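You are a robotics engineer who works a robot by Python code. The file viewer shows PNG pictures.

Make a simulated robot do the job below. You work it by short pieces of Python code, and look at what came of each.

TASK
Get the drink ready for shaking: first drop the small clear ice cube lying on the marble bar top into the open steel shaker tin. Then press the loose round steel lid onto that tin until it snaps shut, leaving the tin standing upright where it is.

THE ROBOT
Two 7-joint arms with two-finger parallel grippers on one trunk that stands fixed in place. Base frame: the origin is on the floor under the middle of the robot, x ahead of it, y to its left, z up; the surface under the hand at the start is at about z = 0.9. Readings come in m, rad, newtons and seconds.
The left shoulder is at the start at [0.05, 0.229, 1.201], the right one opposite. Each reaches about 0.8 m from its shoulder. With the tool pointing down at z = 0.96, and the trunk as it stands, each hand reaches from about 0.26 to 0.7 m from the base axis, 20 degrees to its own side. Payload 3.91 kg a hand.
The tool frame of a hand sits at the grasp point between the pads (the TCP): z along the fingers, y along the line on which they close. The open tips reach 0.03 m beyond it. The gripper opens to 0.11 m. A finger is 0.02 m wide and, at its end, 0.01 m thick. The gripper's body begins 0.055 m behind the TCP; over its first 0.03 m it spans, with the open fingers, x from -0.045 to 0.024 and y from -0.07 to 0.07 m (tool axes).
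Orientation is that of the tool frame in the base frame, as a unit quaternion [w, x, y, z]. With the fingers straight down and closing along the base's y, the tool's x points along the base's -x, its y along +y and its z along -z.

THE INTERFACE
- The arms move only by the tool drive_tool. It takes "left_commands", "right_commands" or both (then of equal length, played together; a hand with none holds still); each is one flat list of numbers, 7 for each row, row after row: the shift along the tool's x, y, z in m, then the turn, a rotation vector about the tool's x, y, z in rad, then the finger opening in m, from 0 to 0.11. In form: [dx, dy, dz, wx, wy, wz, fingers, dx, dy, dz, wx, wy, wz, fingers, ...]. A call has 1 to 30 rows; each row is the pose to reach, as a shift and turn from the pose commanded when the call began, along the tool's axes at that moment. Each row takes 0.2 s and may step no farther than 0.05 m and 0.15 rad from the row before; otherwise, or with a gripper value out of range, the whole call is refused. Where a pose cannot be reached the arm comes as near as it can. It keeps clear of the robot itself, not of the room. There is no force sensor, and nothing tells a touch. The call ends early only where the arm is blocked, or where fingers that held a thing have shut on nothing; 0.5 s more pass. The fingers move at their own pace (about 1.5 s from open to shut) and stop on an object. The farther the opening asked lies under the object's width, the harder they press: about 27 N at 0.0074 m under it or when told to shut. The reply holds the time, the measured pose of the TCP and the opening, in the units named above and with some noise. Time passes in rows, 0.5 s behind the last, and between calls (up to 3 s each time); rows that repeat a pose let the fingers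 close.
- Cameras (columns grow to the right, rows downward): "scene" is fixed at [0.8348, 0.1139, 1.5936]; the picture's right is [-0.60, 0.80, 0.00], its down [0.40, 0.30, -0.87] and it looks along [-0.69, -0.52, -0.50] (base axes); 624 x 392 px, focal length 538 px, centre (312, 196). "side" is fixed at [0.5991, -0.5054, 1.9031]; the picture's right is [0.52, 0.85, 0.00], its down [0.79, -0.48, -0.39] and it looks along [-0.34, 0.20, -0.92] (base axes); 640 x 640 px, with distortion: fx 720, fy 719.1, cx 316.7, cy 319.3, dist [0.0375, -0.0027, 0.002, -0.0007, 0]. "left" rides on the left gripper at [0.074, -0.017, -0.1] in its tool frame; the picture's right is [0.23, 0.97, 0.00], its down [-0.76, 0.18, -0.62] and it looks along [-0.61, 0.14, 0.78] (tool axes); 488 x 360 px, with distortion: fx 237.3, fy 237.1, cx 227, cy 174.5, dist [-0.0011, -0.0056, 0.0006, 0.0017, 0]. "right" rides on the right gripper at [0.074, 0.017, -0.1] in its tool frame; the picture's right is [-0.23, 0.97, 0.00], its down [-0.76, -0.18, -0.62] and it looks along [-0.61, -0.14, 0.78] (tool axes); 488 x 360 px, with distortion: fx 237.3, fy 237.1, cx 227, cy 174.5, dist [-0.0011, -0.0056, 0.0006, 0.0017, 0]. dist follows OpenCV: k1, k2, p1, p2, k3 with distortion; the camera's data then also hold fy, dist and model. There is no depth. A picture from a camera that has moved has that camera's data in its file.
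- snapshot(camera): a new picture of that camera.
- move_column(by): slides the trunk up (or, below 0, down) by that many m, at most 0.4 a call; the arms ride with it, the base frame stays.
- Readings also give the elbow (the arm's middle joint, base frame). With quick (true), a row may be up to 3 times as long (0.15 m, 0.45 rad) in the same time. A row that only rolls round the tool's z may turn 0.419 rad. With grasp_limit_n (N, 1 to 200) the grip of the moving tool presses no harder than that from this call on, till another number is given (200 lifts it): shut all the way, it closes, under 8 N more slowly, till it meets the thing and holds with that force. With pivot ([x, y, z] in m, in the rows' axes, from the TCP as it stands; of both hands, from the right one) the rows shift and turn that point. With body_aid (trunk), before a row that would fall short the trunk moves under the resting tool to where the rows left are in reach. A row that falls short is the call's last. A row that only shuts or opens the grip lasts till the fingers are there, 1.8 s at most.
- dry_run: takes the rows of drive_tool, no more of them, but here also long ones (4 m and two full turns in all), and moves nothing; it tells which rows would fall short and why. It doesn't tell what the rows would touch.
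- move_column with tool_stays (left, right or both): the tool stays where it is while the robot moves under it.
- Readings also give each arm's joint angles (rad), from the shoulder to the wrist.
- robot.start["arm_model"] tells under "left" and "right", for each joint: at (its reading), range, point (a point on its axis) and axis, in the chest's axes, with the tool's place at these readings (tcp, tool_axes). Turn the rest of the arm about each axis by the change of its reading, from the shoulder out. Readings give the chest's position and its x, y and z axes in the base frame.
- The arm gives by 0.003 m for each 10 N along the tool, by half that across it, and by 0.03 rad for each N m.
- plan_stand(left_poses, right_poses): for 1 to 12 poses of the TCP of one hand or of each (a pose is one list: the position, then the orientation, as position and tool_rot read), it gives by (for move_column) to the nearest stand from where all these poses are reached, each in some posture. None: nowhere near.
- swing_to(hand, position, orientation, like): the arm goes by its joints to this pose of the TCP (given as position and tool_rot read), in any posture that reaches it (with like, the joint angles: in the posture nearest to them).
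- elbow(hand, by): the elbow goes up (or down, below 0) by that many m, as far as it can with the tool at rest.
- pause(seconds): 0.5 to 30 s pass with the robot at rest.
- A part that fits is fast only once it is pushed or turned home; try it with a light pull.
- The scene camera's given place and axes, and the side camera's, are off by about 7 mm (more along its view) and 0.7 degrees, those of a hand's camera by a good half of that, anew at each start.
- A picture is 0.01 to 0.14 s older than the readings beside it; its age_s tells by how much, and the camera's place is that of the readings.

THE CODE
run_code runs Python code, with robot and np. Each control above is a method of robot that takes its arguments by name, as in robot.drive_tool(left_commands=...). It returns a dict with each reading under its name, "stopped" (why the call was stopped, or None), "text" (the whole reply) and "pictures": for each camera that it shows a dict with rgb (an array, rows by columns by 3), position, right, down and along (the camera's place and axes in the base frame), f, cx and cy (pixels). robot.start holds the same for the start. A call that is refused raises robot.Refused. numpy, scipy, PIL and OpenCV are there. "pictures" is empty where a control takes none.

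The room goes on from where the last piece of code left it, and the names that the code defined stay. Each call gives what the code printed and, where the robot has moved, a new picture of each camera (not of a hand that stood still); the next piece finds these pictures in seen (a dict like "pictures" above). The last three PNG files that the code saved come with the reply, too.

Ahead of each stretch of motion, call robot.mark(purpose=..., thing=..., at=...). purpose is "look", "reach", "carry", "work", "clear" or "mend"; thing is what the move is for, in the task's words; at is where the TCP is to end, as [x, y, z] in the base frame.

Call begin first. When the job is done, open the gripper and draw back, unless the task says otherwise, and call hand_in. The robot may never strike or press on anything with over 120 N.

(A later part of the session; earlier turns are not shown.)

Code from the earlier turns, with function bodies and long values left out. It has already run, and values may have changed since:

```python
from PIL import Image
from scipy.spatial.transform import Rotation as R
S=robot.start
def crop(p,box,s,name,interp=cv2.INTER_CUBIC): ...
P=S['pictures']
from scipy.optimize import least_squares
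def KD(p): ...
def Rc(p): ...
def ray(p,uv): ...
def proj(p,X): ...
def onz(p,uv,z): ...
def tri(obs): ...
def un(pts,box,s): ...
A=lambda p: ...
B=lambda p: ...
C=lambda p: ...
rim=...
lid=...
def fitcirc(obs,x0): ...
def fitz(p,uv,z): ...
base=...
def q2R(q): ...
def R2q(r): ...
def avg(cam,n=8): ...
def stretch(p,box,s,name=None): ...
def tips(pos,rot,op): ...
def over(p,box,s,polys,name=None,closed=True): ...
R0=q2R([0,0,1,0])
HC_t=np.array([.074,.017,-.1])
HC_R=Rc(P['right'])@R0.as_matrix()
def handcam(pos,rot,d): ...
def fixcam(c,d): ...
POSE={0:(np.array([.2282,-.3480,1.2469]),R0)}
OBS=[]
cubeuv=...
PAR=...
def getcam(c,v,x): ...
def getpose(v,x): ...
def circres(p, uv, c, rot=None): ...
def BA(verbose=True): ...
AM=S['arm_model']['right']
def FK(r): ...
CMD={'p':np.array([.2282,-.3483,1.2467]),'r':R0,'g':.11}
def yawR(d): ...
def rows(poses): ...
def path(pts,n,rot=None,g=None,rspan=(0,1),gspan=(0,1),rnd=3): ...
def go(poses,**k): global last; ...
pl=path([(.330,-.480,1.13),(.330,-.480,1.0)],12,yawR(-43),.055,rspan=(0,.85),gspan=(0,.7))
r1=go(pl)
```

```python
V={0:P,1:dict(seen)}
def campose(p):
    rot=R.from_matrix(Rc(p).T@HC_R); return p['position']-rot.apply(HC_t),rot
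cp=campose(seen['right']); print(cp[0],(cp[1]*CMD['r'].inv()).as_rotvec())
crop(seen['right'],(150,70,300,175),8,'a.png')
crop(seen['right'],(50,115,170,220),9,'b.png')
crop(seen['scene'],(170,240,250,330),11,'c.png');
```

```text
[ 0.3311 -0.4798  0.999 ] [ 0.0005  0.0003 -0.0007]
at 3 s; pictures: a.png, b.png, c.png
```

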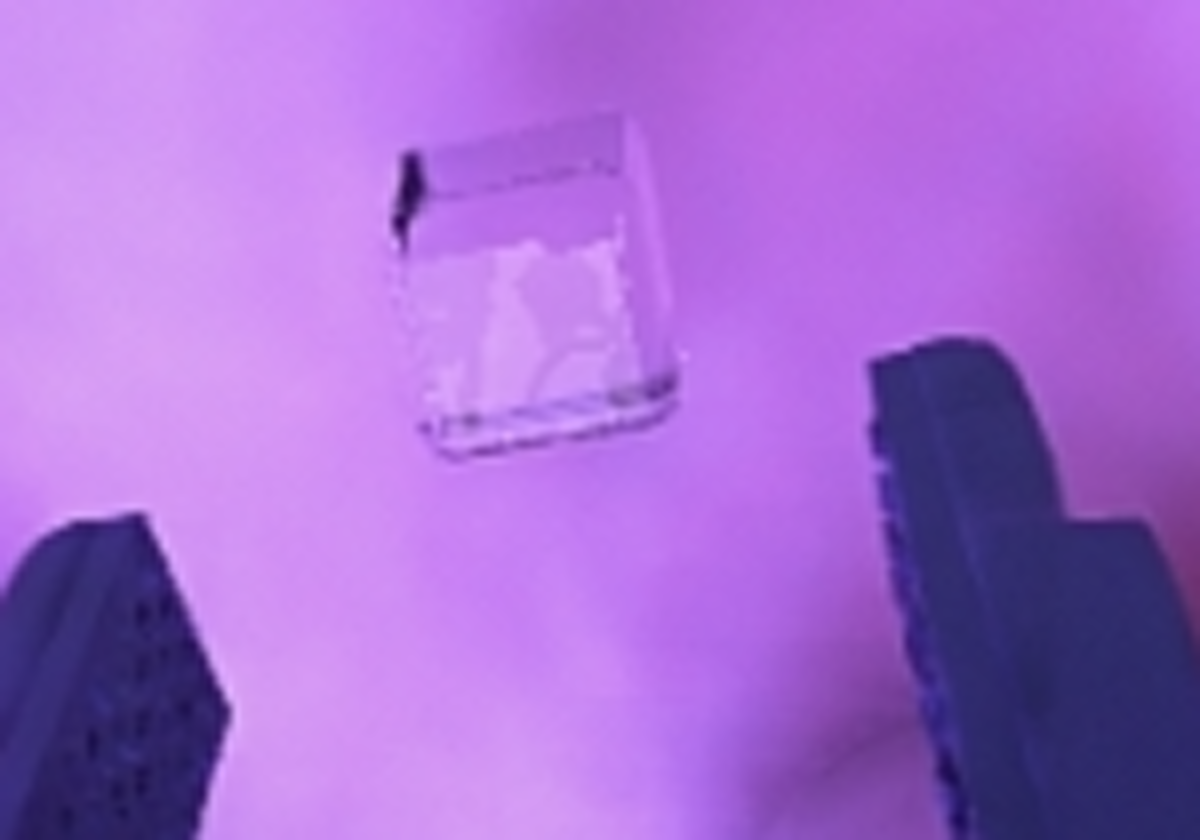

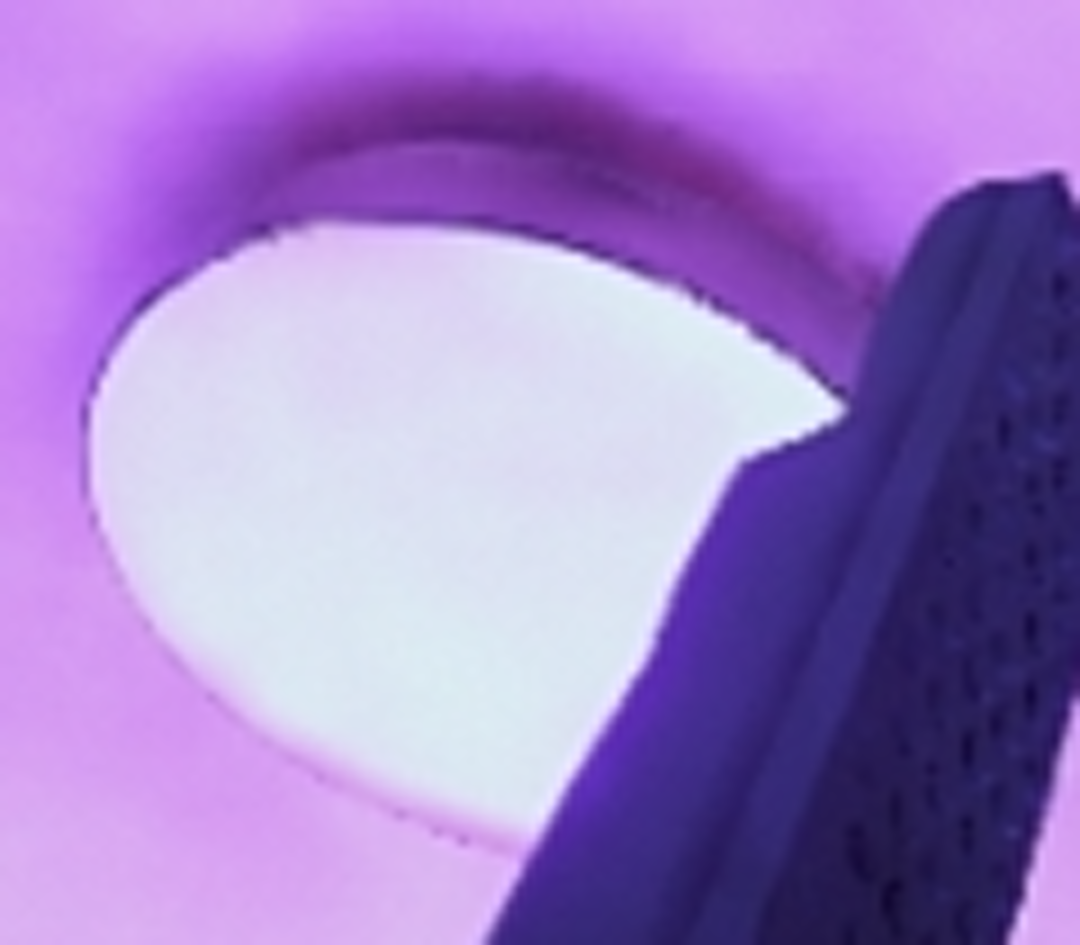

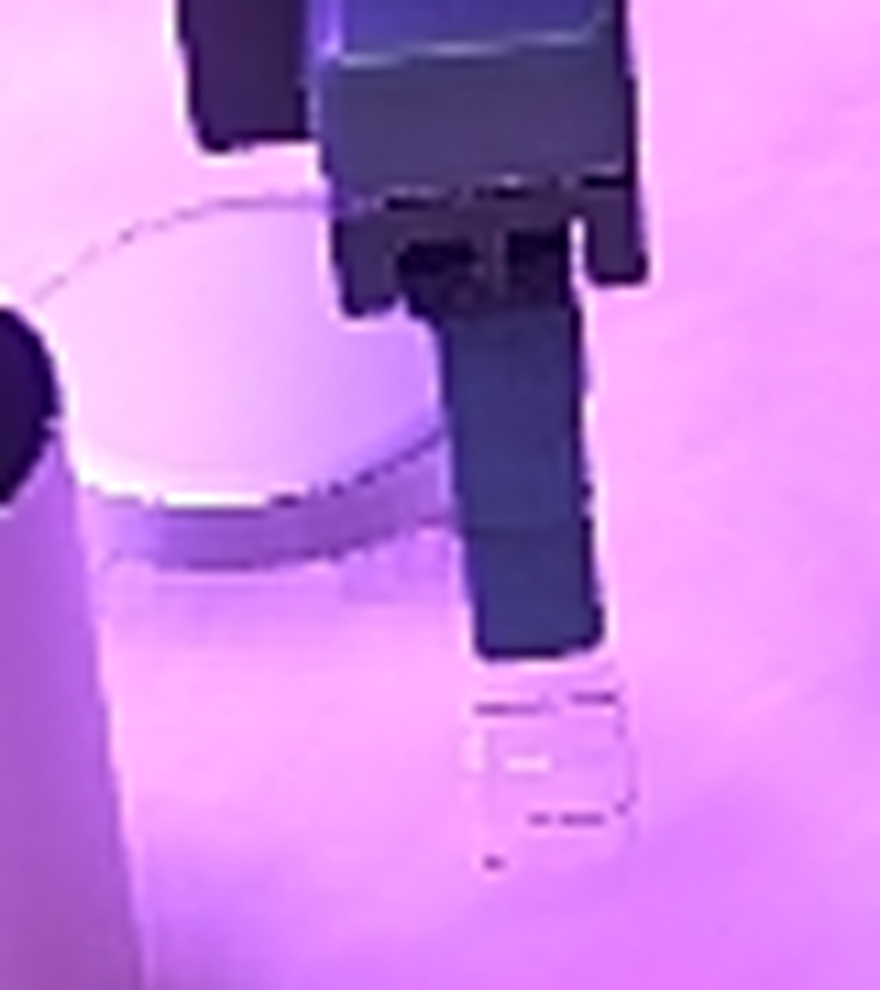

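```python
def addpose(v,r,pic):
    cp=campose(pic); f=FK(r)
    POSE[v]=(np.mean([cp[0],f[0],r['right_position']],0),R.concatenate([cp[1],f[1],q2R(r['right_tool_rot'])]).mean())
    print('pose',v,POSE[v][0],(POSE[v][1]*CMD['r'].inv()).as_rotvec(),'cam',cp[0])
addpose(1,r1,V[1]['right'])
h=.0547/2
OBS.append(('right',1,'tool',np.array([[.01,-h,.03],[-.01,-h,.03],[.01,h,.03]]),un([(144,511),(233,713),(867,361)],(150,70),8),.7))
OBS.append(('scene',1,'tool',np.array([[0,h+.007,.03]]),un([(542,657)],(170,240),11),.7))
OBS.append(('right',1,'circ','lid',un([(83,440),(105,360),(160,290),(240,240),(330,217),(450,220),(580,246),(700,295),(830,388),(95,525),(150,625),(220,702),(320,777),(420,823),(500,853)],(50,115),9),.7))
OBS.append(('right',1,'f',lambda p,v,x,uv:circres(p,uv,np.r_[x['lid'][:2],x['tz'],x['lid'][3]]),un([(300,170),(370,146),(450,139),(540,148),(620,170),(700,203)],(50,115),9),1.))
OBS.append(('right',1,'pt','cube',un([(532,342)],(150,70),8),1.5))
X=BA()
p=getcam('right',1,X)
print('bottom edge',onz(p,un([(403,152),(630,110)],(150,70),8),X['tz'][0]))
Tt=onz(p,un([(388,260),(650,225),(684,415),(432,462)],(150,70),8),X['cube'][2]); e=np.roll(Tt,-1,0)-Tt
print(Tt.mean(0),np.linalg.norm(e,axis=1),np.degrees(np.arctan2(e[:,1],e[:,0]))%90)
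```

```text
pose 1 [ 0.3309 -0.4805  0.9991] [ 0.0008 -0.0011  0.0006] cam [ 0.3311 -0.4798  0.999 ]
hc [-0.003   0.0061  0.0019  0.0009 -0.004  -0.0057] +- [0.0005 0.0005 0.0005 0.0029 0.0037 0.0028]
scene [ 0.0043  0.0025  0.0026 -0.0016  0.0019  0.0038] +- [0.0041 0.0035 0.0032 0.0031 0.0037 0.0046]
side [-0.0046  0.     -0.0017 -0.0059 -0.0053 -0.0017] +- [0.0034 0.0035 0.0029 0.0037 0.0036 0.0037]
rim [ 0.441  -0.5249  1.0349  0.0452] +- [0.0009 0.0012 0.0014 0.0003]
lid [ 0.2837 -0.6049  0.9175  0.0466] +- [0.0009 0.0014 0.0017 0.0003]
tz [0.904] +- [0.0019]
cube [ 0.3309 -0.4819  0.9258] +- [0.0011 0.0014 0.0031]
v0 [ 0.0002 -0.0003 -0.0002  0.0002  0.0001 -0.0001] +- 
v1 [-0.0002  0.0003  0.0001 -0.0009  0.0006  0.0001] +- 
[('scene', 0, 'rim', 0.38), ('scene', 0, 'lid', 0.27), ('scene', 0, 'base', 0.72), ('side', 0, 'rim', 0.42), ('side', 0, 'lid', 0.3), ('side', 0, 'base', 0.5), ('right', 0, 'rim', 0.26), ('right', 0, 'lid', 0.41), ('right', 0, 'base', 0.91), ('right', 0, 'tool', 0.52), ('scene', 0, 'tool', 0.16), ('side', 0, 'tool', 0.26), ('side', 0, 'cube', 0.75), ('right', 0, 'cube', 0.64), ('right', 1, 'tool', 0.49), ('scene', 1, 'tool', 0.49), ('right', 1, 'lid', 0.27), ('right', 1, 'f', 0.63), ('right', 1, 'cube', 0.84)]
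bottom edge [[ 0.3138 -0.4817  0.904 ]
 [ 0.3304 -0.4653  0.904 ]]
[ 0.3316 -0.4827  0.9258] [0.0246 0.0194 0.0256 0.021 ] [41.9978 44.8733 45.7757 42.0488]
at 3 s; pictures: none, as the robot has not moved
```

```python
robot.mark(purpose='reach',thing='small clear ice cube',at=[.3305,-.4817,.940])
pl=path([(.3305,-.4817,.940)],5,yawR(-44.5),.045)
pl.append((pl[-1][0],pl[-1][1],0.0))
r2=go(pl,grasp_limit_n=15)
```

```text
stopped None t 5.5 
 cmd [ 0.3305 -0.4817  0.94  ] read [0.3311, -0.4817, 0.9413] fk [ 0.3304 -0.4831  0.9408] open 0.0264 
 roterr [ 0.0019 -0.0008  0.0053] [ 0.0012 -0.0002  0.0029] q [0.276, 1.723, -0.63, 1.909, -1.543, 1.192, -2.103] chest [-0.0005, -0.001, 1.2027] elbow [0.0552, -0.5372, 1.2396]
at 6 s; pictures: scene, right, side
```

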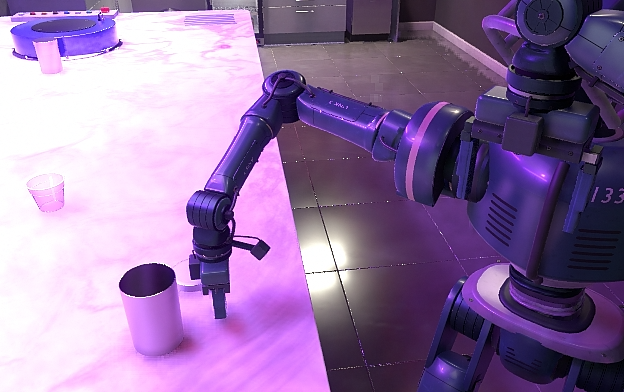

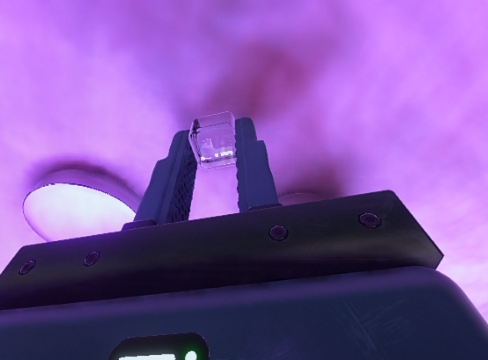

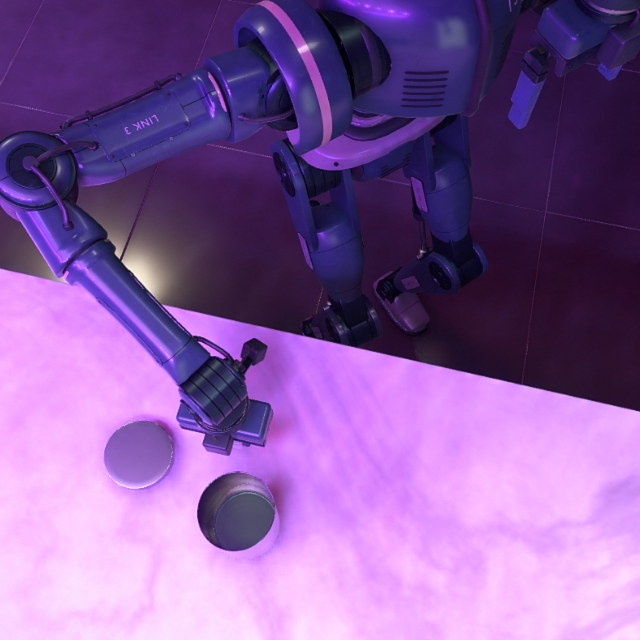

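```python
V[2]=dict(seen); addpose(2,r2,seen['right'])
robot.mark(purpose='carry',thing='small clear ice cube',at=[.441,-.525,1.05])
pl=path([(.3305,-.4817,1.11),(.441,-.5245,1.115),(.441,-.5245,1.05)],14)
for p in pl: print(p[0],round(np.linalg.norm(p[0][:2]-X['rim'][:2]),3))
r3=go(pl)
```

```text
pose 2 [ 0.3307 -0.4824  0.9411] [ 0.0015 -0.0006  0.0032] cam [ 0.3305 -0.4823  0.9412]
[ 0.3305 -0.4817  0.9446] 0.119
[ 0.3305 -0.4817  0.9573] 0.119
[ 0.3305 -0.4817  0.9769] 0.119
[ 0.3305 -0.4817  1.0019] 0.119
[ 0.3305 -0.4817  1.031 ] 0.119
[ 0.334  -0.4831  1.0626] 0.115
[ 0.3464 -0.4879  1.0927] 0.102
[ 0.3718 -0.4977  1.1103] 0.074
[ 0.4013 -0.5091  1.1125] 0.043
[ 0.4276 -0.5193  1.106 ] 0.015
[ 0.4409 -0.5245  1.0869] 0.0
[ 0.441  -0.5245  1.0673] 0.0
[ 0.441  -0.5245  1.0546] 0.0
[ 0.441  -0.5245  1.05  ] 0.0
stopped stopped in row 6 (right hand): the held thing left the tool; the commanded pose is now the measured one t 7.0 
 cmd [ 0.441  -0.5245  1.05  ] read [0.3302, -0.4819, 1.0538] fk [ 0.3312 -0.4817  1.0541] open 0.0212 
 roterr [-0.0015 -0.0037  0.0034] [-0.0005 -0.0035  0.0036] q [0.386, 1.862, -0.461, 1.932, -1.339, 1.419, -2.145] chest [-0.0006, -0.0009, 1.2026] elbow [0.0336, -0.5289, 1.2824]
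clock: 7.0
left_position: [0.2879, -0.0115, 1.3099]
left_tool_rot: [0.0, -0.001, 1.0, -0.001]
left_opening: 0.1097
left_joint angles: [2.145, 0.166, -1.182, 1.611, -0.934, 1.958, -1.449]
left_elbow: [0.3046, 0.2598, 1.3754]
right_position: [0.3302, -0.4819, 1.0538]
right_tool_rot: [0.002, 0.377, 0.926, 0.0]
right_opening: 0.0212
right_joint angles: [0.386, 1.862, -0.461, 1.932, -1.339, 1.419, -2.145]
right_elbow: [0.0336, -0.5289, 1.2824]
right joints allow a turn about the tool's z of: [5.585, -0.873]
trunk travel left (down, up): [-0.422, 0.081]
chest position: [-0.0006, -0.0009, 1.2026]
chest axes: [[1.0, 0.0, 0.0001], [0.0, 1.0, -0.0002], [-0.0001, 0.0002, 1.0]]
stopped in row 6 (right hand): the held thing left the tool; the commanded pose is now the measured one
at 7 s; pictures: scene, right, side
```

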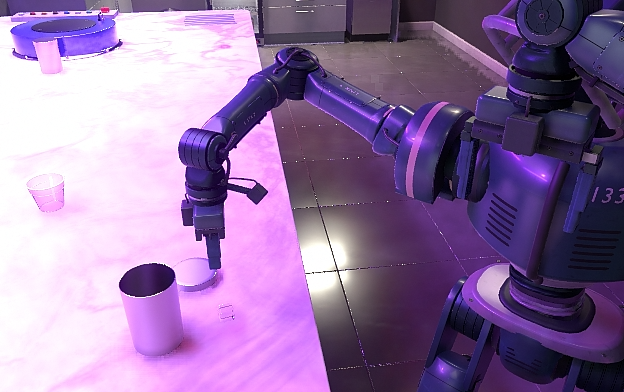

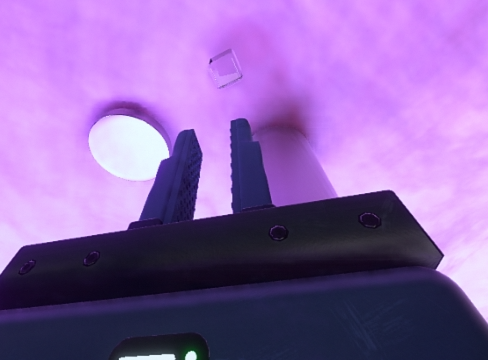

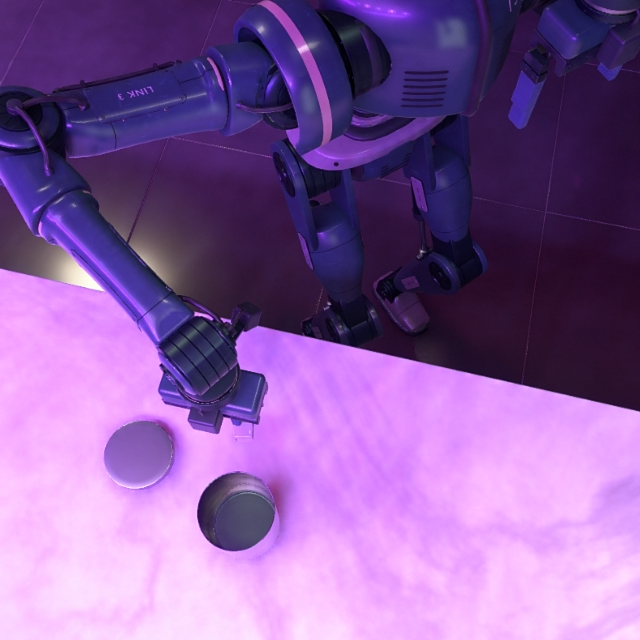

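```python
V[3]=dict(seen)
CMD['p']=np.mean([r3['right_position'],FK(r3)[0]],0); CMD['r']=R.concatenate([q2R(r3['right_tool_rot']),FK(r3)[1]]).mean(); CMD['g']=.0212
addpose(3,r3,seen['right'])
crop(V[2]['right'],(160,95,270,190),10,'a.png')
a3={c:avg(c,4) for c in ('scene','side','right')}
print(np.abs(a3['right']['rgbf']-seen['right']['rgb']).mean())
stretch(a3['right'],(195,38,255,98),16,'b.png')
Image.fromarray(np.hstack([stretch(a3['scene'],(208,294,244,330),18),stretch(a3['side'],(226,412,262,448),18)])).save('c.png')
```

```text
pose 3 [ 0.3309 -0.4818  1.0535] [ 0.0001  0.0008 -0.0007] cam [ 0.3313 -0.4819  1.0527]
16.273918
at 8 s; pictures: a.png, b.png, c.png
```

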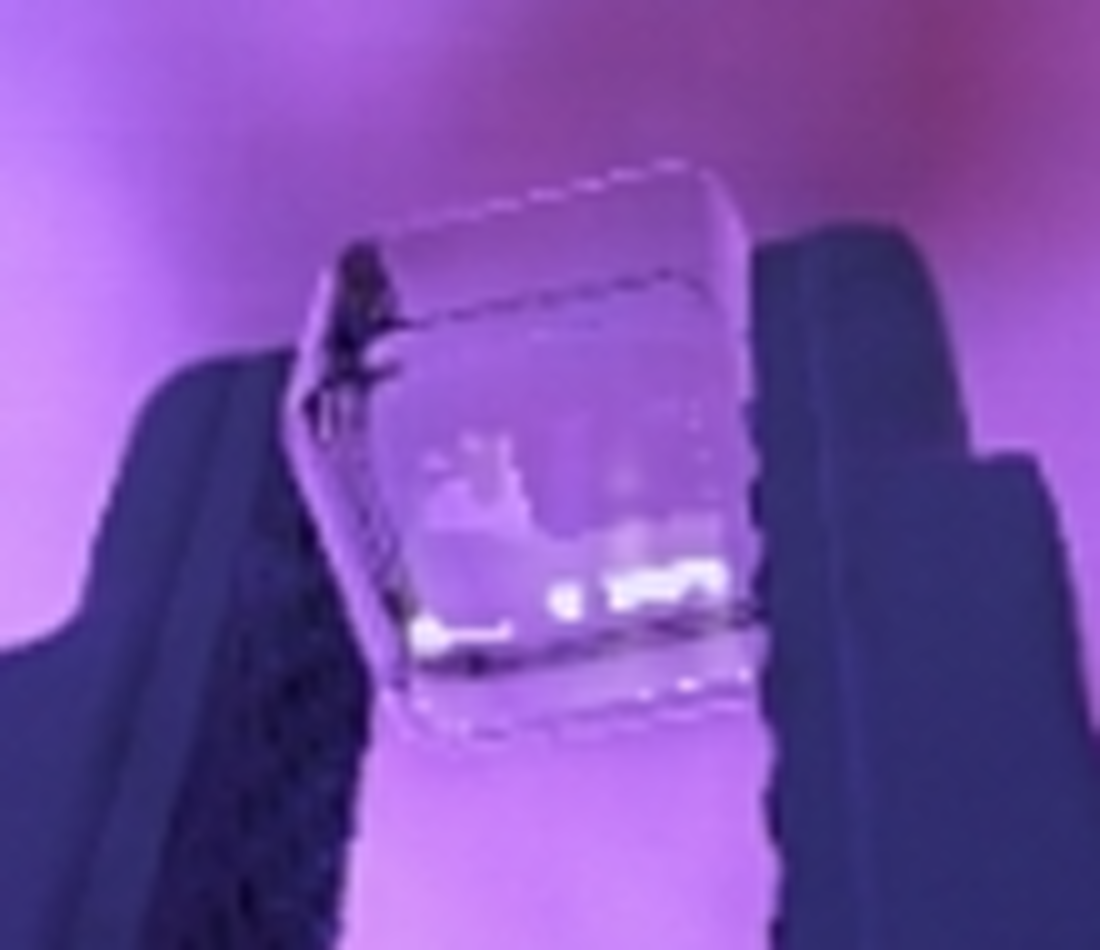

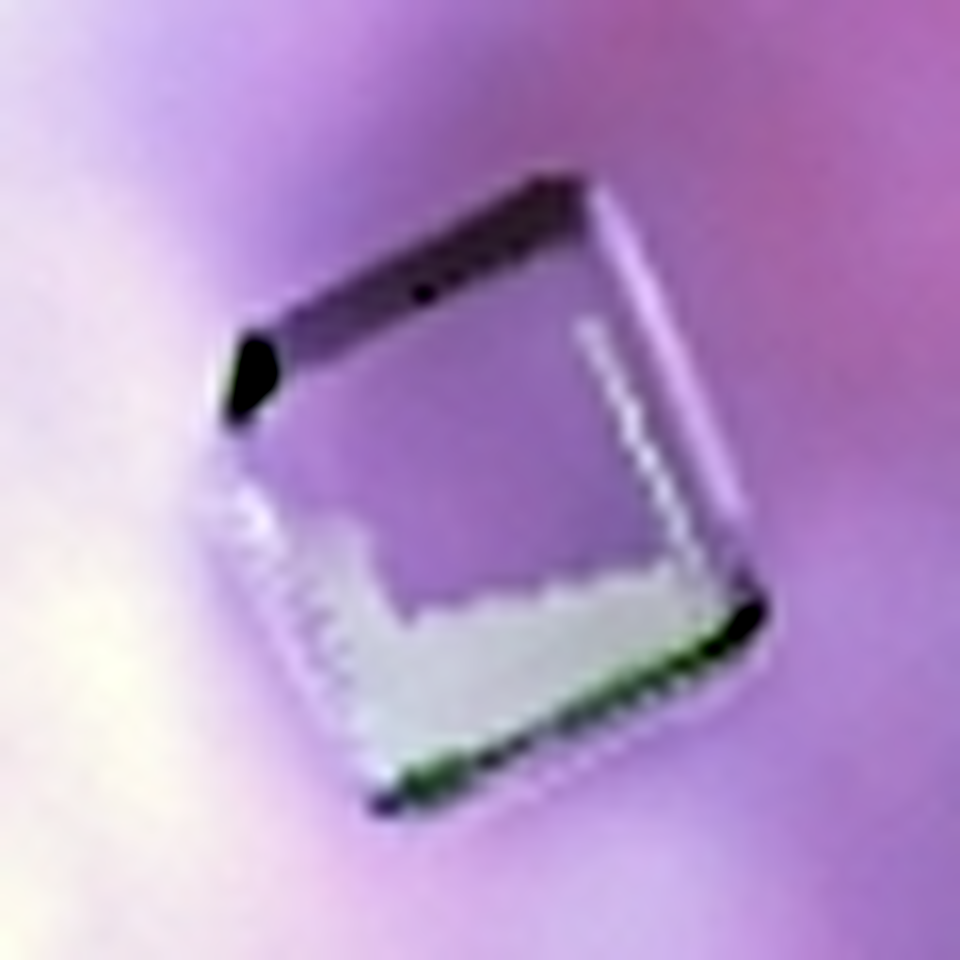

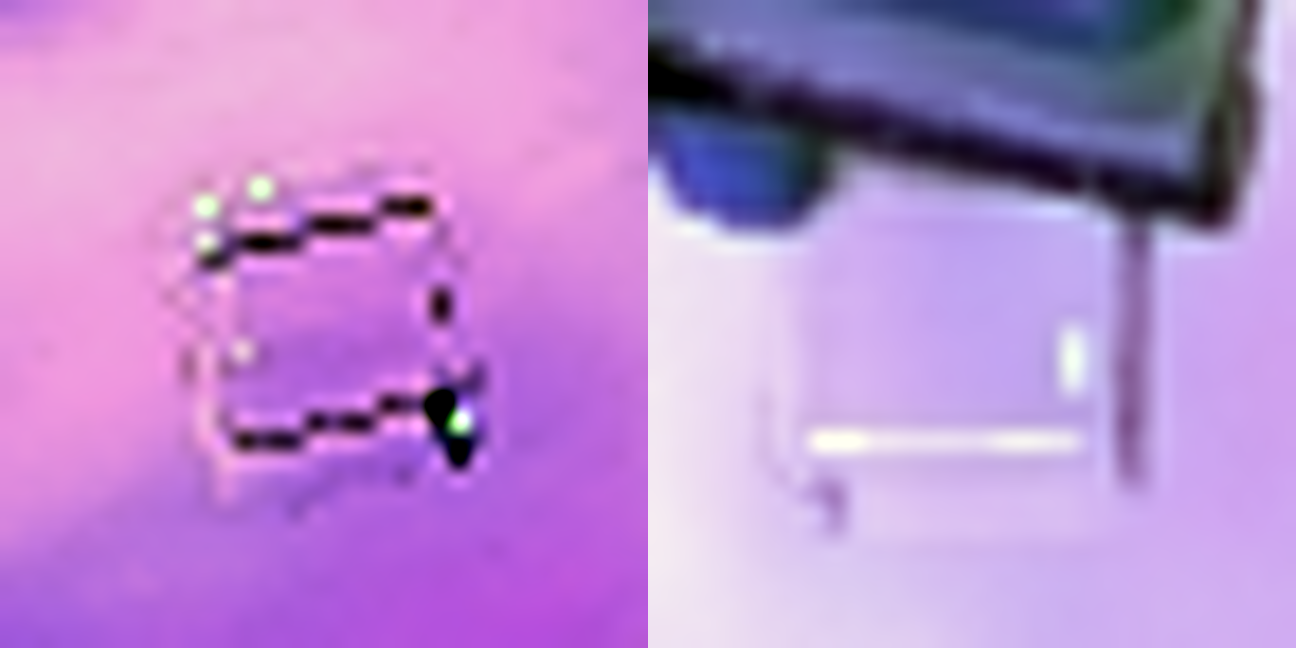

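```python
V[3]=a3
cp=campose(a3['right']); print(cp[0],(cp[1]*yawR(-44.5).inv()).as_rotvec(),a3['right']['age_s'])
POSE[3]=cp
def circ(c,n=120,a0=0,a1=360):
    a=np.radians(np.linspace(a0,a1,n,endpoint=False)); return np.c_[c[0]+c[3]*np.cos(a),c[1]+c[3]*np.sin(a),np.full(n,c[2])]
def cam(c,v):
    p=getcam(c,v,X if 'v%s'%v in X else {**X,'v%s'%v:np.zeros(6)}); p['rgb']=V[v][c]['rgb']; return p
def circs(): return [circ(X['lid']),circ(np.r_[X['lid'][:2],X['tz'],X['lid'][3]]),circ(X['rim']),circ(np.r_[X['rim'][:2],X['tz'],X['rim'][3]])]
over(cam('right',2),(10,150,160,260),7,circs(),'a.png')
over(cam('right',3),(70,30,350,210),4,circs(),'b.png')
crop(V[3]['right'],(80,90,190,190),9,'c.png');
```

```text
[ 0.3312 -0.4819  1.0526] [-0.0004 -0.0007  0.0012] 0.051
at 8 s; pictures: a.png, b.png, c.png
```

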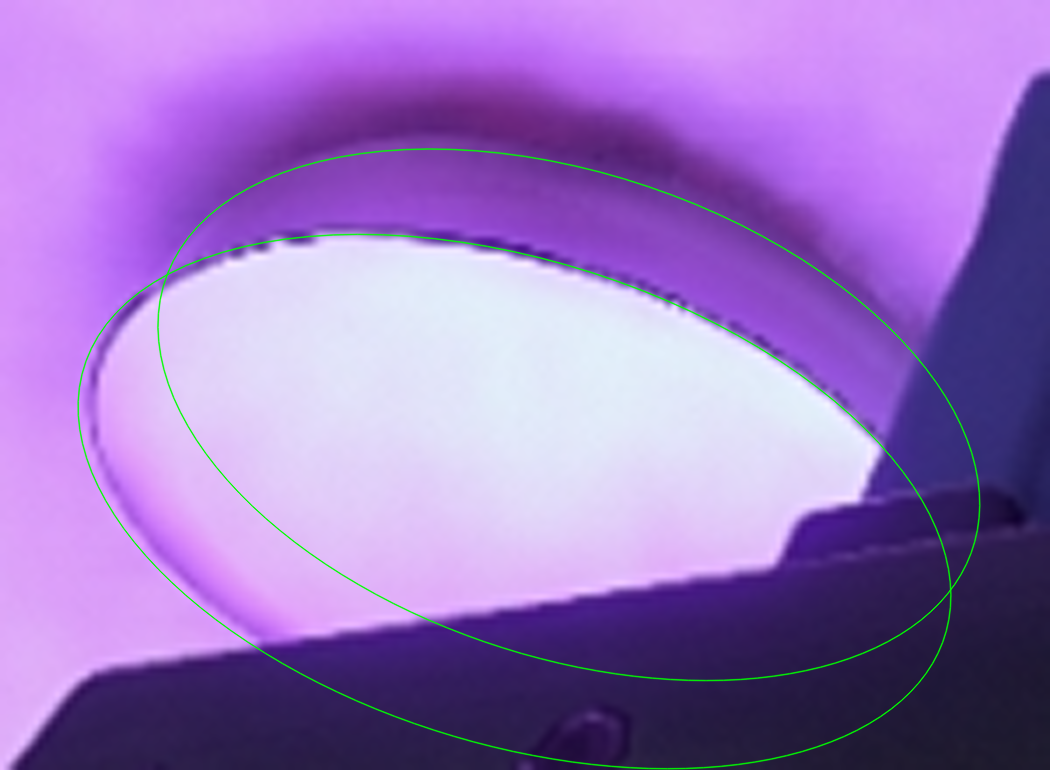

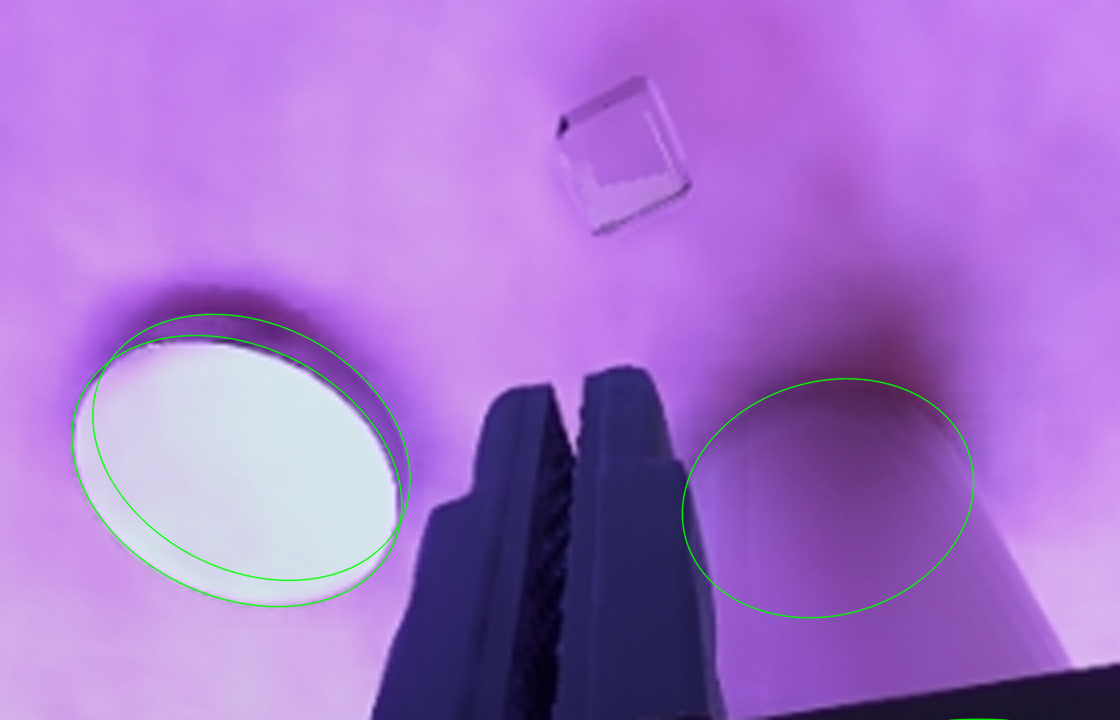

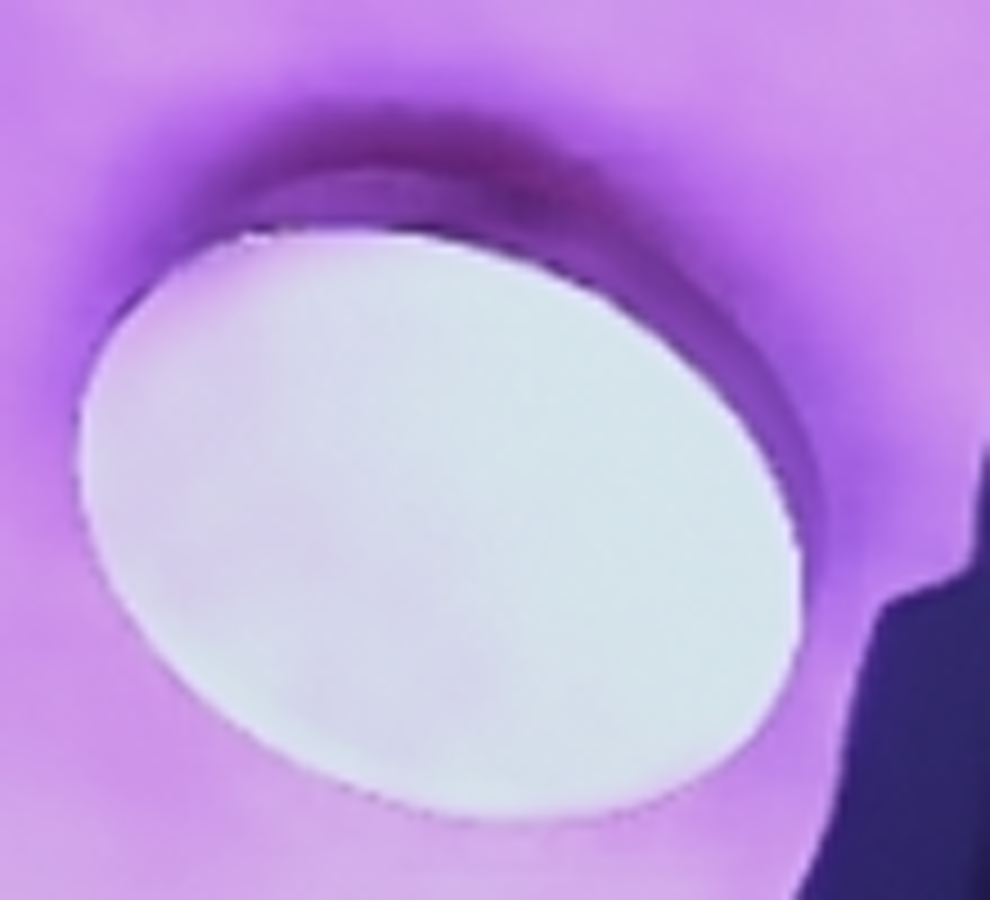

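```python
lidbot=lambda p,v,x,uv:circres(p,uv,np.r_[x['lid'][:2],x['tz'],x['lid'][3]])
OBS.append(('right',2,'circ','lid',un([(93,400),(103,345),(140,297),(235,250),(350,229),(450,236),(560,262),(670,298),(780,358),(870,430),(105,470),(150,538),(210,598),(255,633)],(10,150),7),.7))
OBS.append(('right',2,'f',lidbot,un([(350,149),(430,139),(520,145),(600,164),(860,300)],(10,150),7),1.2))
OBS.append(('right',3,'circ','lid',un([(77,450),(97,360),(150,287),(240,236),(350,225),(470,241),(590,286),(700,368),(770,457),(805,570),(793,665),(740,755),(650,808),(530,827),(400,808),(280,758),(170,670),(100,565)],(80,90),9),.7))
OBS.append(('right',3,'f',lidbot,un([(280,180),(380,166),(470,177),(700,300),(780,395),(822,490)],(80,90),9),1.))
X=BA()
from scipy.spatial import ConvexHull
def cubeverts(c,yaw,a,b,h,ch,tp=0):
    Vv=[]
    for sx in(-1,1):
        for sy in(-1,1):
            for sz in(-1,1):
                for k in range(3):
                    v=np.array([a/2+sz*tp,b/2+sz*tp,h/2])-ch; v[k]+=ch; Vv.append(v*[sx,sy,sz])
    return R.from_euler('z',yaw).apply(Vv)+c
def hullres(p,W,uv):
    H=ConvexHull(proj(p,W)); return (uv@H.equations[:,:2].T+H.equations[:,2]).max(1)
sil1=un([(403,152),(520,130),(620,110),(650,165),(668,270),(683,370),(680,412),(600,438),(460,464),(420,435),(400,340),(387,270),(392,205)],(150,70),8)
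sil2=un([(345,243),(500,200),(675,157),(720,178),(750,240),(740,708),(600,730),(450,750),(405,735),(350,620),(284,440),(288,390),(322,275)],(160,95),10)
sil3=un([(245,330),(400,245),(545,170),(600,180),(680,350),(750,520),(772,610),(740,685),(600,757),(440,830),(375,815),(280,670),(200,500),(220,400)],(195,38),16)
def f(z):
    a,b,h,ch,tp=z[:5]
    return np.r_[hullres(cam('right',1),cubeverts(np.r_[z[5:7],X['tz']+h/2],z[7],a,b,h,ch,tp),sil1),hullres(cam('right',2),cubeverts(np.r_[z[8:10],X['tz']+h/2],z[10],a,b,h,ch,tp),sil2)]
s=least_squares(f,[.026,.026,.02,.002,0,.331,-.482,.78,.331,-.482,.78],x_scale=.01); print(s.x,np.std(s.fun)); z12=s.x
def f(z): return hullres(cam('right',3),cubeverts(np.r_[z[3:5],X['tz']+z[2]/2],z[5],z[0],z[1],z[2],z12[3]),sil3)
s=least_squares(f,[.026,.026,.02,.33,-.47,1.],x_scale=.01); print(s.x,np.std(s.fun),np.degrees(s.x[5])); z3=s.x
def hull3(p,W): return W[ConvexHull(proj(p,W)).vertices]
W=cubeverts(np.r_[z12[8:10],X['tz']+z12[2]/2],z12[10],*z12[:5]); T=tips(*getpose(2,X),.0264)
over(cam('right',2),(160,95,270,190),9,[hull3(cam('right',2),W),T[:4],T[4:]],'a.png');
```

```text
hc [-0.0033  0.0063  0.0017  0.0018 -0.0018 -0.005 ] +- [0.0005 0.0005 0.0005 0.0025 0.0031 0.0028]
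scene [ 0.0049  0.0038  0.0034 -0.0014  0.0019  0.005 ] +- [0.0041 0.0034 0.0031 0.0028 0.0036 0.0045]
side [-0.0045  0.0009 -0.0003 -0.0083 -0.0058 -0.0022] +- [0.0033 0.0034 0.0027 0.0034 0.0035 0.0036]
rim [ 0.4411 -0.5261  1.0337  0.0453] +- [0.0007 0.001  0.0012 0.0002]
lid [ 0.2833 -0.6065  0.9158  0.0466] +- [0.0007 0.0012 0.0013 0.0003]
tz [0.9017] +- [0.0014]
cube [ 0.331  -0.4829  0.9241] +- [0.001  0.0013 0.0029]
v0 [ 0.0002 -0.0005 -0.0002  0.0003  0.0001 -0.0002] +- 
v1 [ 0.      0.     -0.0001 -0.0005  0.0003  0.0004] +- 
v2 [-0.0003  0.0002  0.0003 -0.0008  0.0006 -0.0004] +- 
v3 [ 0.0001  0.0003  0.      0.0004  0.     -0.0001] +- 
[('scene', 0, 'rim', 0.38), ('scene', 0, 'lid', 0.3), ('scene', 0, 'base', 0.9), ('side', 0, 'rim', 0.43), ('side', 0, 'lid', 0.34), ('side', 0, 'base', 0.51), ('right', 0, 'rim', 0.27), ('right', 0, 'lid', 0.39), ('right', 0, 'base', 0.98), ('right', 0, 'tool', 0.54), ('scene', 0, 'tool', 0.21), ('side', 0, 'tool', 0.31), ('side', 0, 'cube', 0.58), ('right', 0, 'cube', 0.75), ('right', 1, 'tool', 0.51), ('scene', 1, 'tool', 0.59), ('right', 1, 'lid', 0.2), ('right', 1, 'f', 0.53), ('right', 1, 'cube', 0.73), ('right', 2, 'lid', 0.25), ('right', 2, 'f', 0.57), ('right', 3, 'lid', 0.28), ('right', 3, 'f', 0.64)]
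[ 0.026   0.0257  0.0251  0.0023  0.      0.3308 -0.4823  0.7524  0.3304
 -0.4819  0.7833] 0.38313851651130426
[ 0.0259  0.0251  0.0268  0.3289 -0.4685  1.0212] 0.24596852267375946 58.51156854740887
at 8 s; pictures: a.png
```

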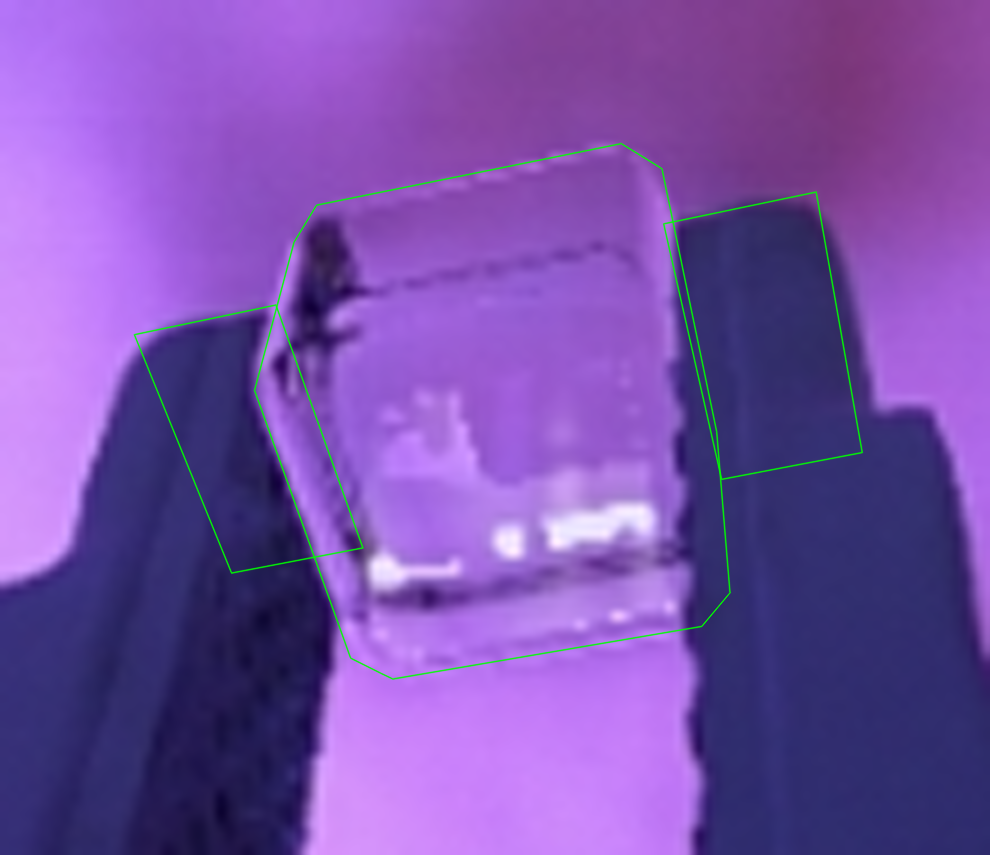

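```python
CMD['p']=np.array([.3311,-.4818,1.0529]); CMD['r']=R.from_rotvec([-.0005,-.0015,.002])*yawR(-44.5); CMD['g']=.05
robot.mark(purpose='mend',thing='small clear ice cube',at=[.3289,-.4685,.9345])
pl=path([(.3289,-.4685,.99),(.3289,-.4685,.9345)],9,yawR(-31.5),.05,rspan=(0,.6))
pl.append((pl[-1][0],pl[-1][1],0.0))
r4=go(pl,grasp_limit_n=9)
p=robot.snapshot(camera='right')['pictures']['right']; crop(p,(160,95,270,190),9,'a.png');
```

```text
stopped None t 11.9 
 cmd [ 0.3289 -0.4685  0.9345] read [0.3299, -0.4692, 0.9352] fk [ 0.3288 -0.4692  0.9358] open 0.0265 
 roterr [0.0011 0.0038 0.0031] [-0.0005  0.0043  0.0013] q [0.267, 1.702, -0.62, 1.946, -1.578, 1.203, -2.274] chest [-0.0005, -0.001, 1.2027] elbow [0.0591, -0.5384, 1.2341]
at 12 s; pictures: scene, right, side, a.png
```

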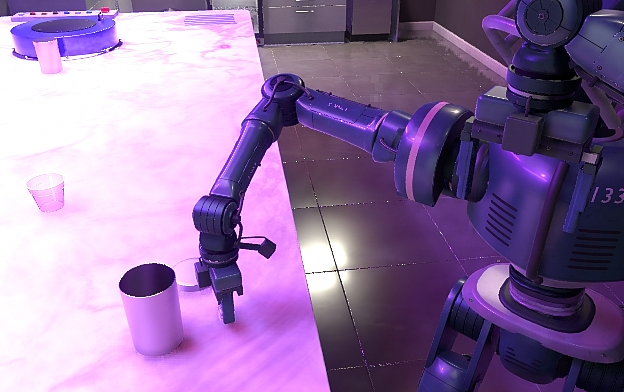

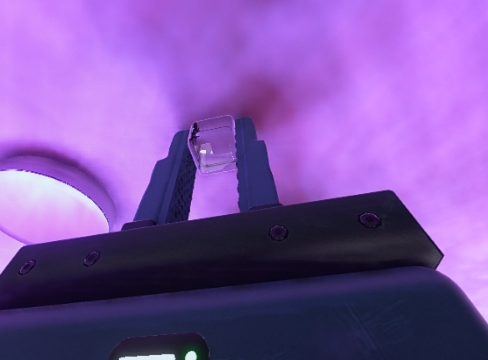

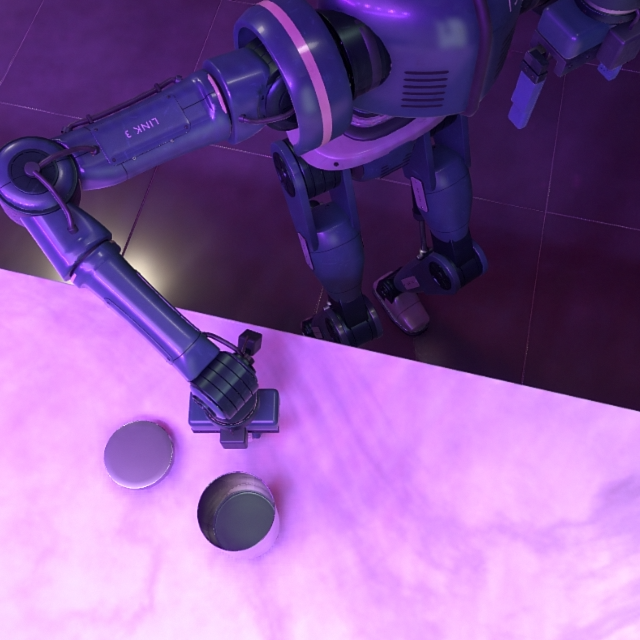

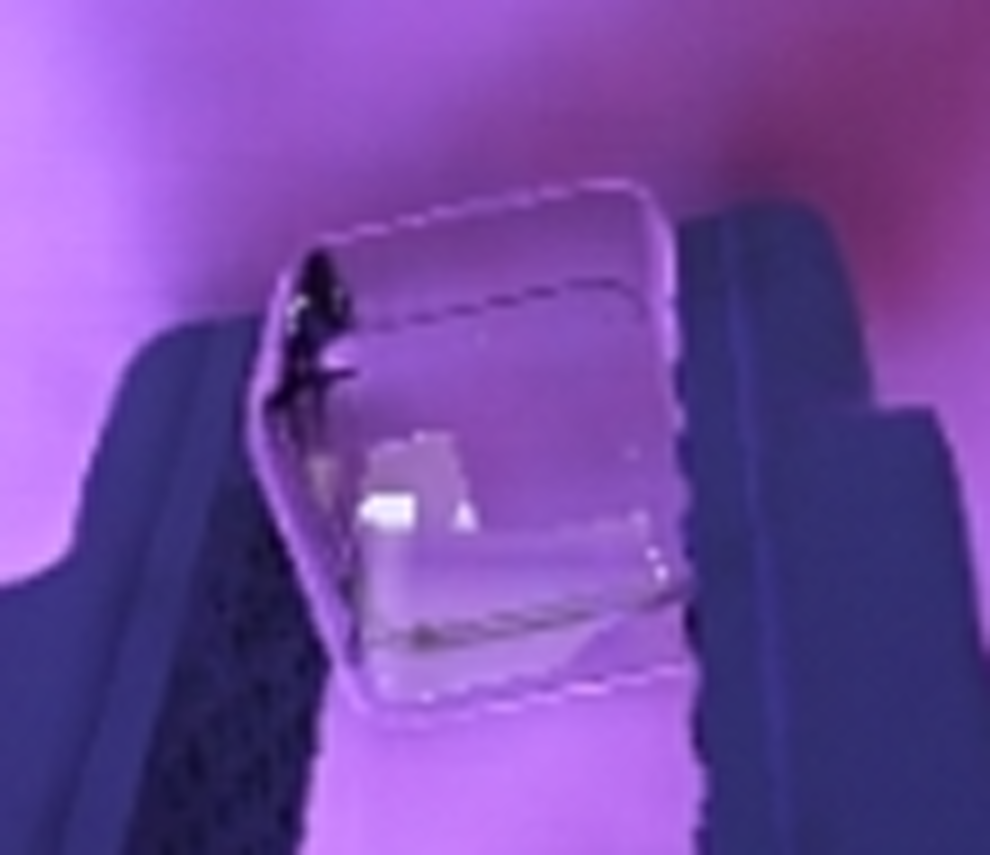

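```python
V[4]=dict(seen); addpose(4,r4,seen['right'])
robot.mark(purpose='carry',thing='small clear ice cube',at=[.441,-.526,1.05])
r5=go(path([(.3289,-.4685,.975)],5))
p=robot.snapshot(camera='right')['pictures']['right']; crop(p,(160,95,270,190),9,'a.png');
```

```text
pose 4 [ 0.3293 -0.4688  0.9356] [0.0002 0.0039 0.0019] cam [ 0.3292 -0.4681  0.9359]
stopped None t 13.3 
 cmd [ 0.3289 -0.4685  0.975 ] read [0.3288, -0.4683, 0.9769] fk [ 0.3283 -0.4679  0.9765] open 0.0265 
 roterr [0.003  0.0033 0.0031] [0.0008 0.0038 0.0025] q [0.314, 1.772, -0.578, 1.976, -1.489, 1.264, -2.29] chest [-0.0005, -0.001, 1.2026] elbow [0.0461, -0.5353, 1.2567]
at 13 s; pictures: scene, right, side, a.png
```

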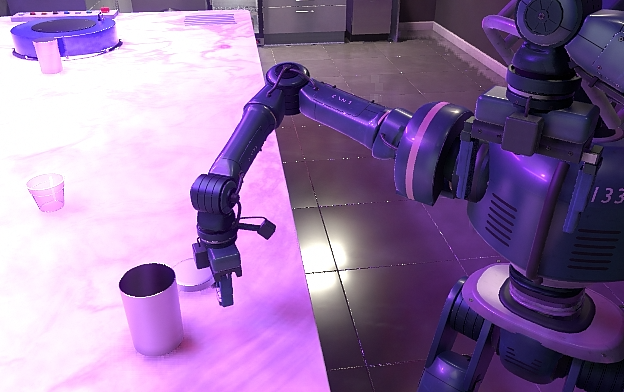

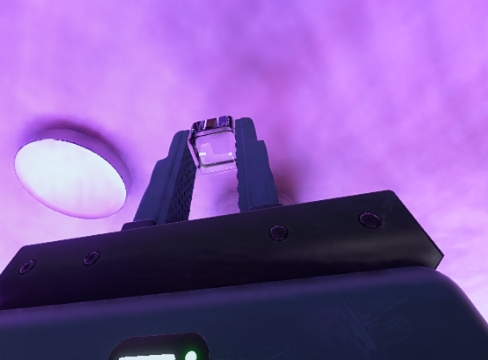

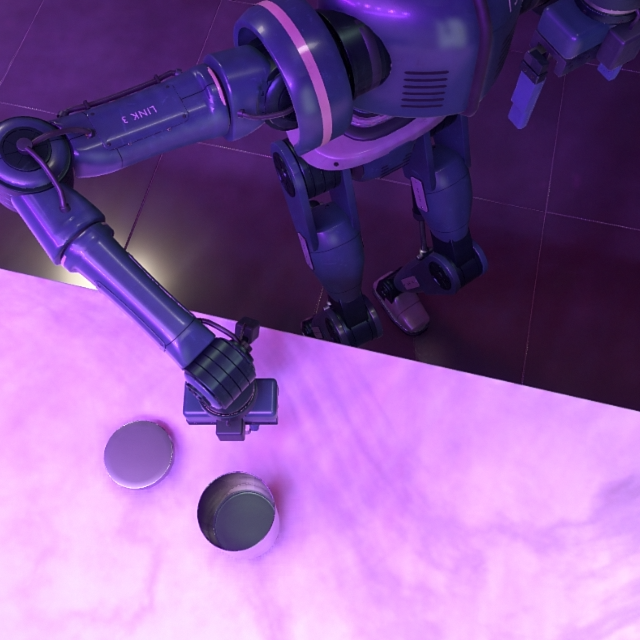

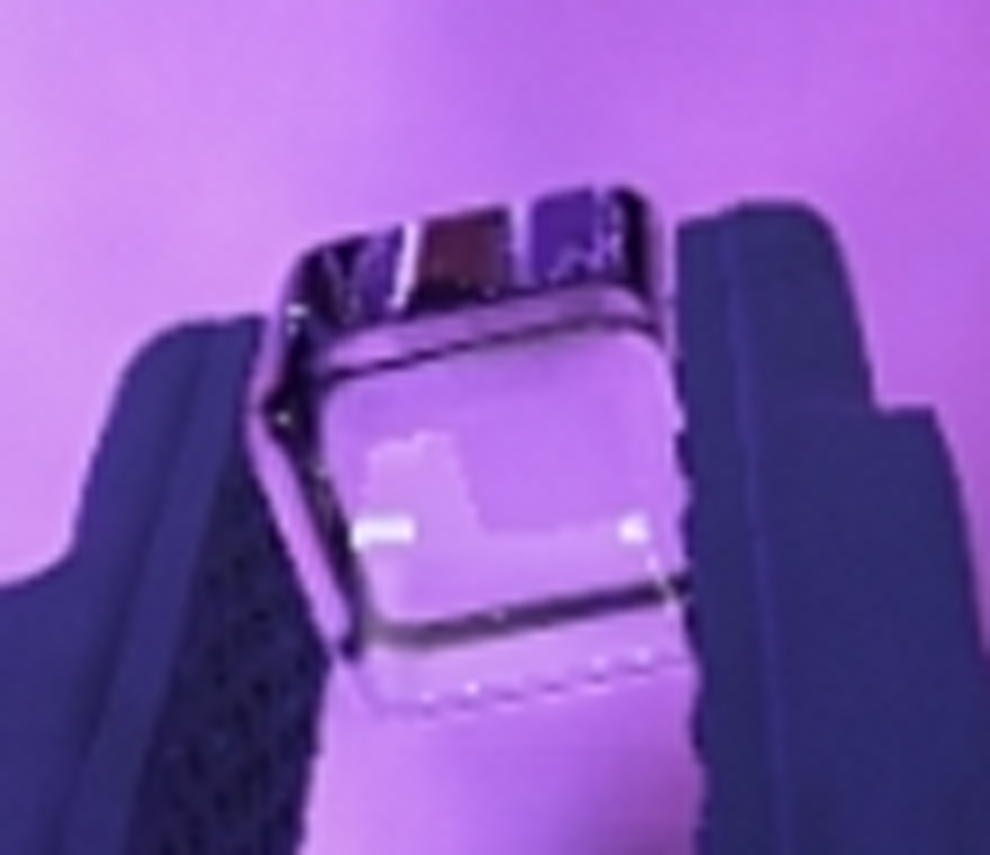

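```python
V[5]=dict(seen); addpose(5,r5,seen['right'])
robot.mark(purpose='carry',thing='small clear ice cube',at=[.441,-.526,1.04])
pl=path([(.3289,-.4685,1.10),(.441,-.526,1.105),(.441,-.526,1.04)],16)
r6=go(pl)
```

```text
pose 5 [ 0.3285 -0.468   0.9766] [0.0015 0.0031 0.0022] cam [ 0.3283 -0.4677  0.9764]
stopped None t 17.0 
 cmd [ 0.441 -0.526  1.04 ] read [0.4413, -0.5236, 1.0407] fk [ 0.4407 -0.5249  1.0409] open 0.0265 
 roterr [0.0011 0.0038 0.0031] [0.0001 0.0058 0.0018] q [-0.648, 2.028, 0.332, 1.403, -1.138, 1.299, -2.602] chest [-0.0005, -0.001, 1.2027] elbow [0.1507, -0.5044, 1.3054]
at 17 s; pictures: scene, right, side
```

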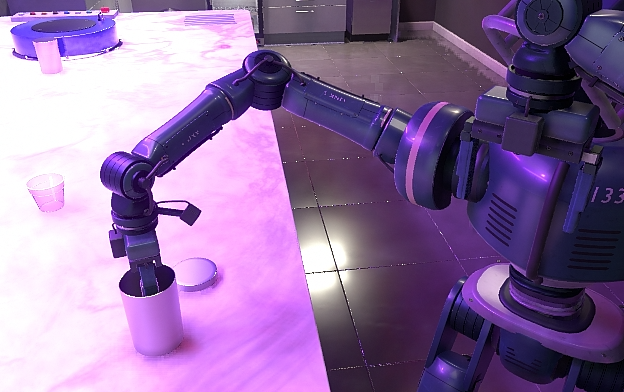

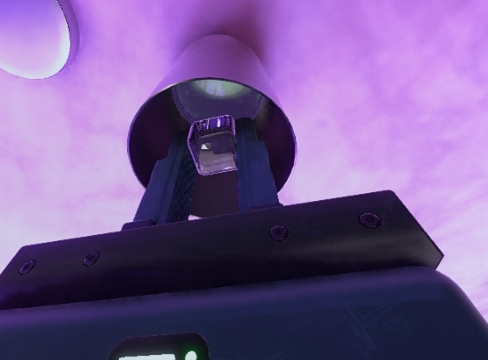

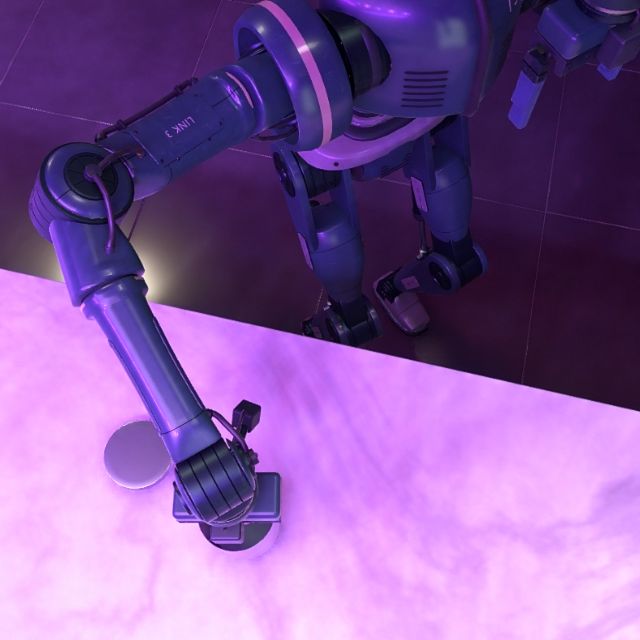

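```python
V[6]=dict(seen); addpose(6,r6,seen['right'])
crop(seen['right'],(115,20,315,230),6,'a.png')
over(cam('right',6),(0,0,320,230),4,circs(),'b.png');
```

```text
pose 6 [ 0.4408 -0.5242  1.0409] [0.0004 0.0043 0.0022] cam [ 0.4403 -0.5243  1.0409]
at 17 s; pictures: a.png, b.png
```

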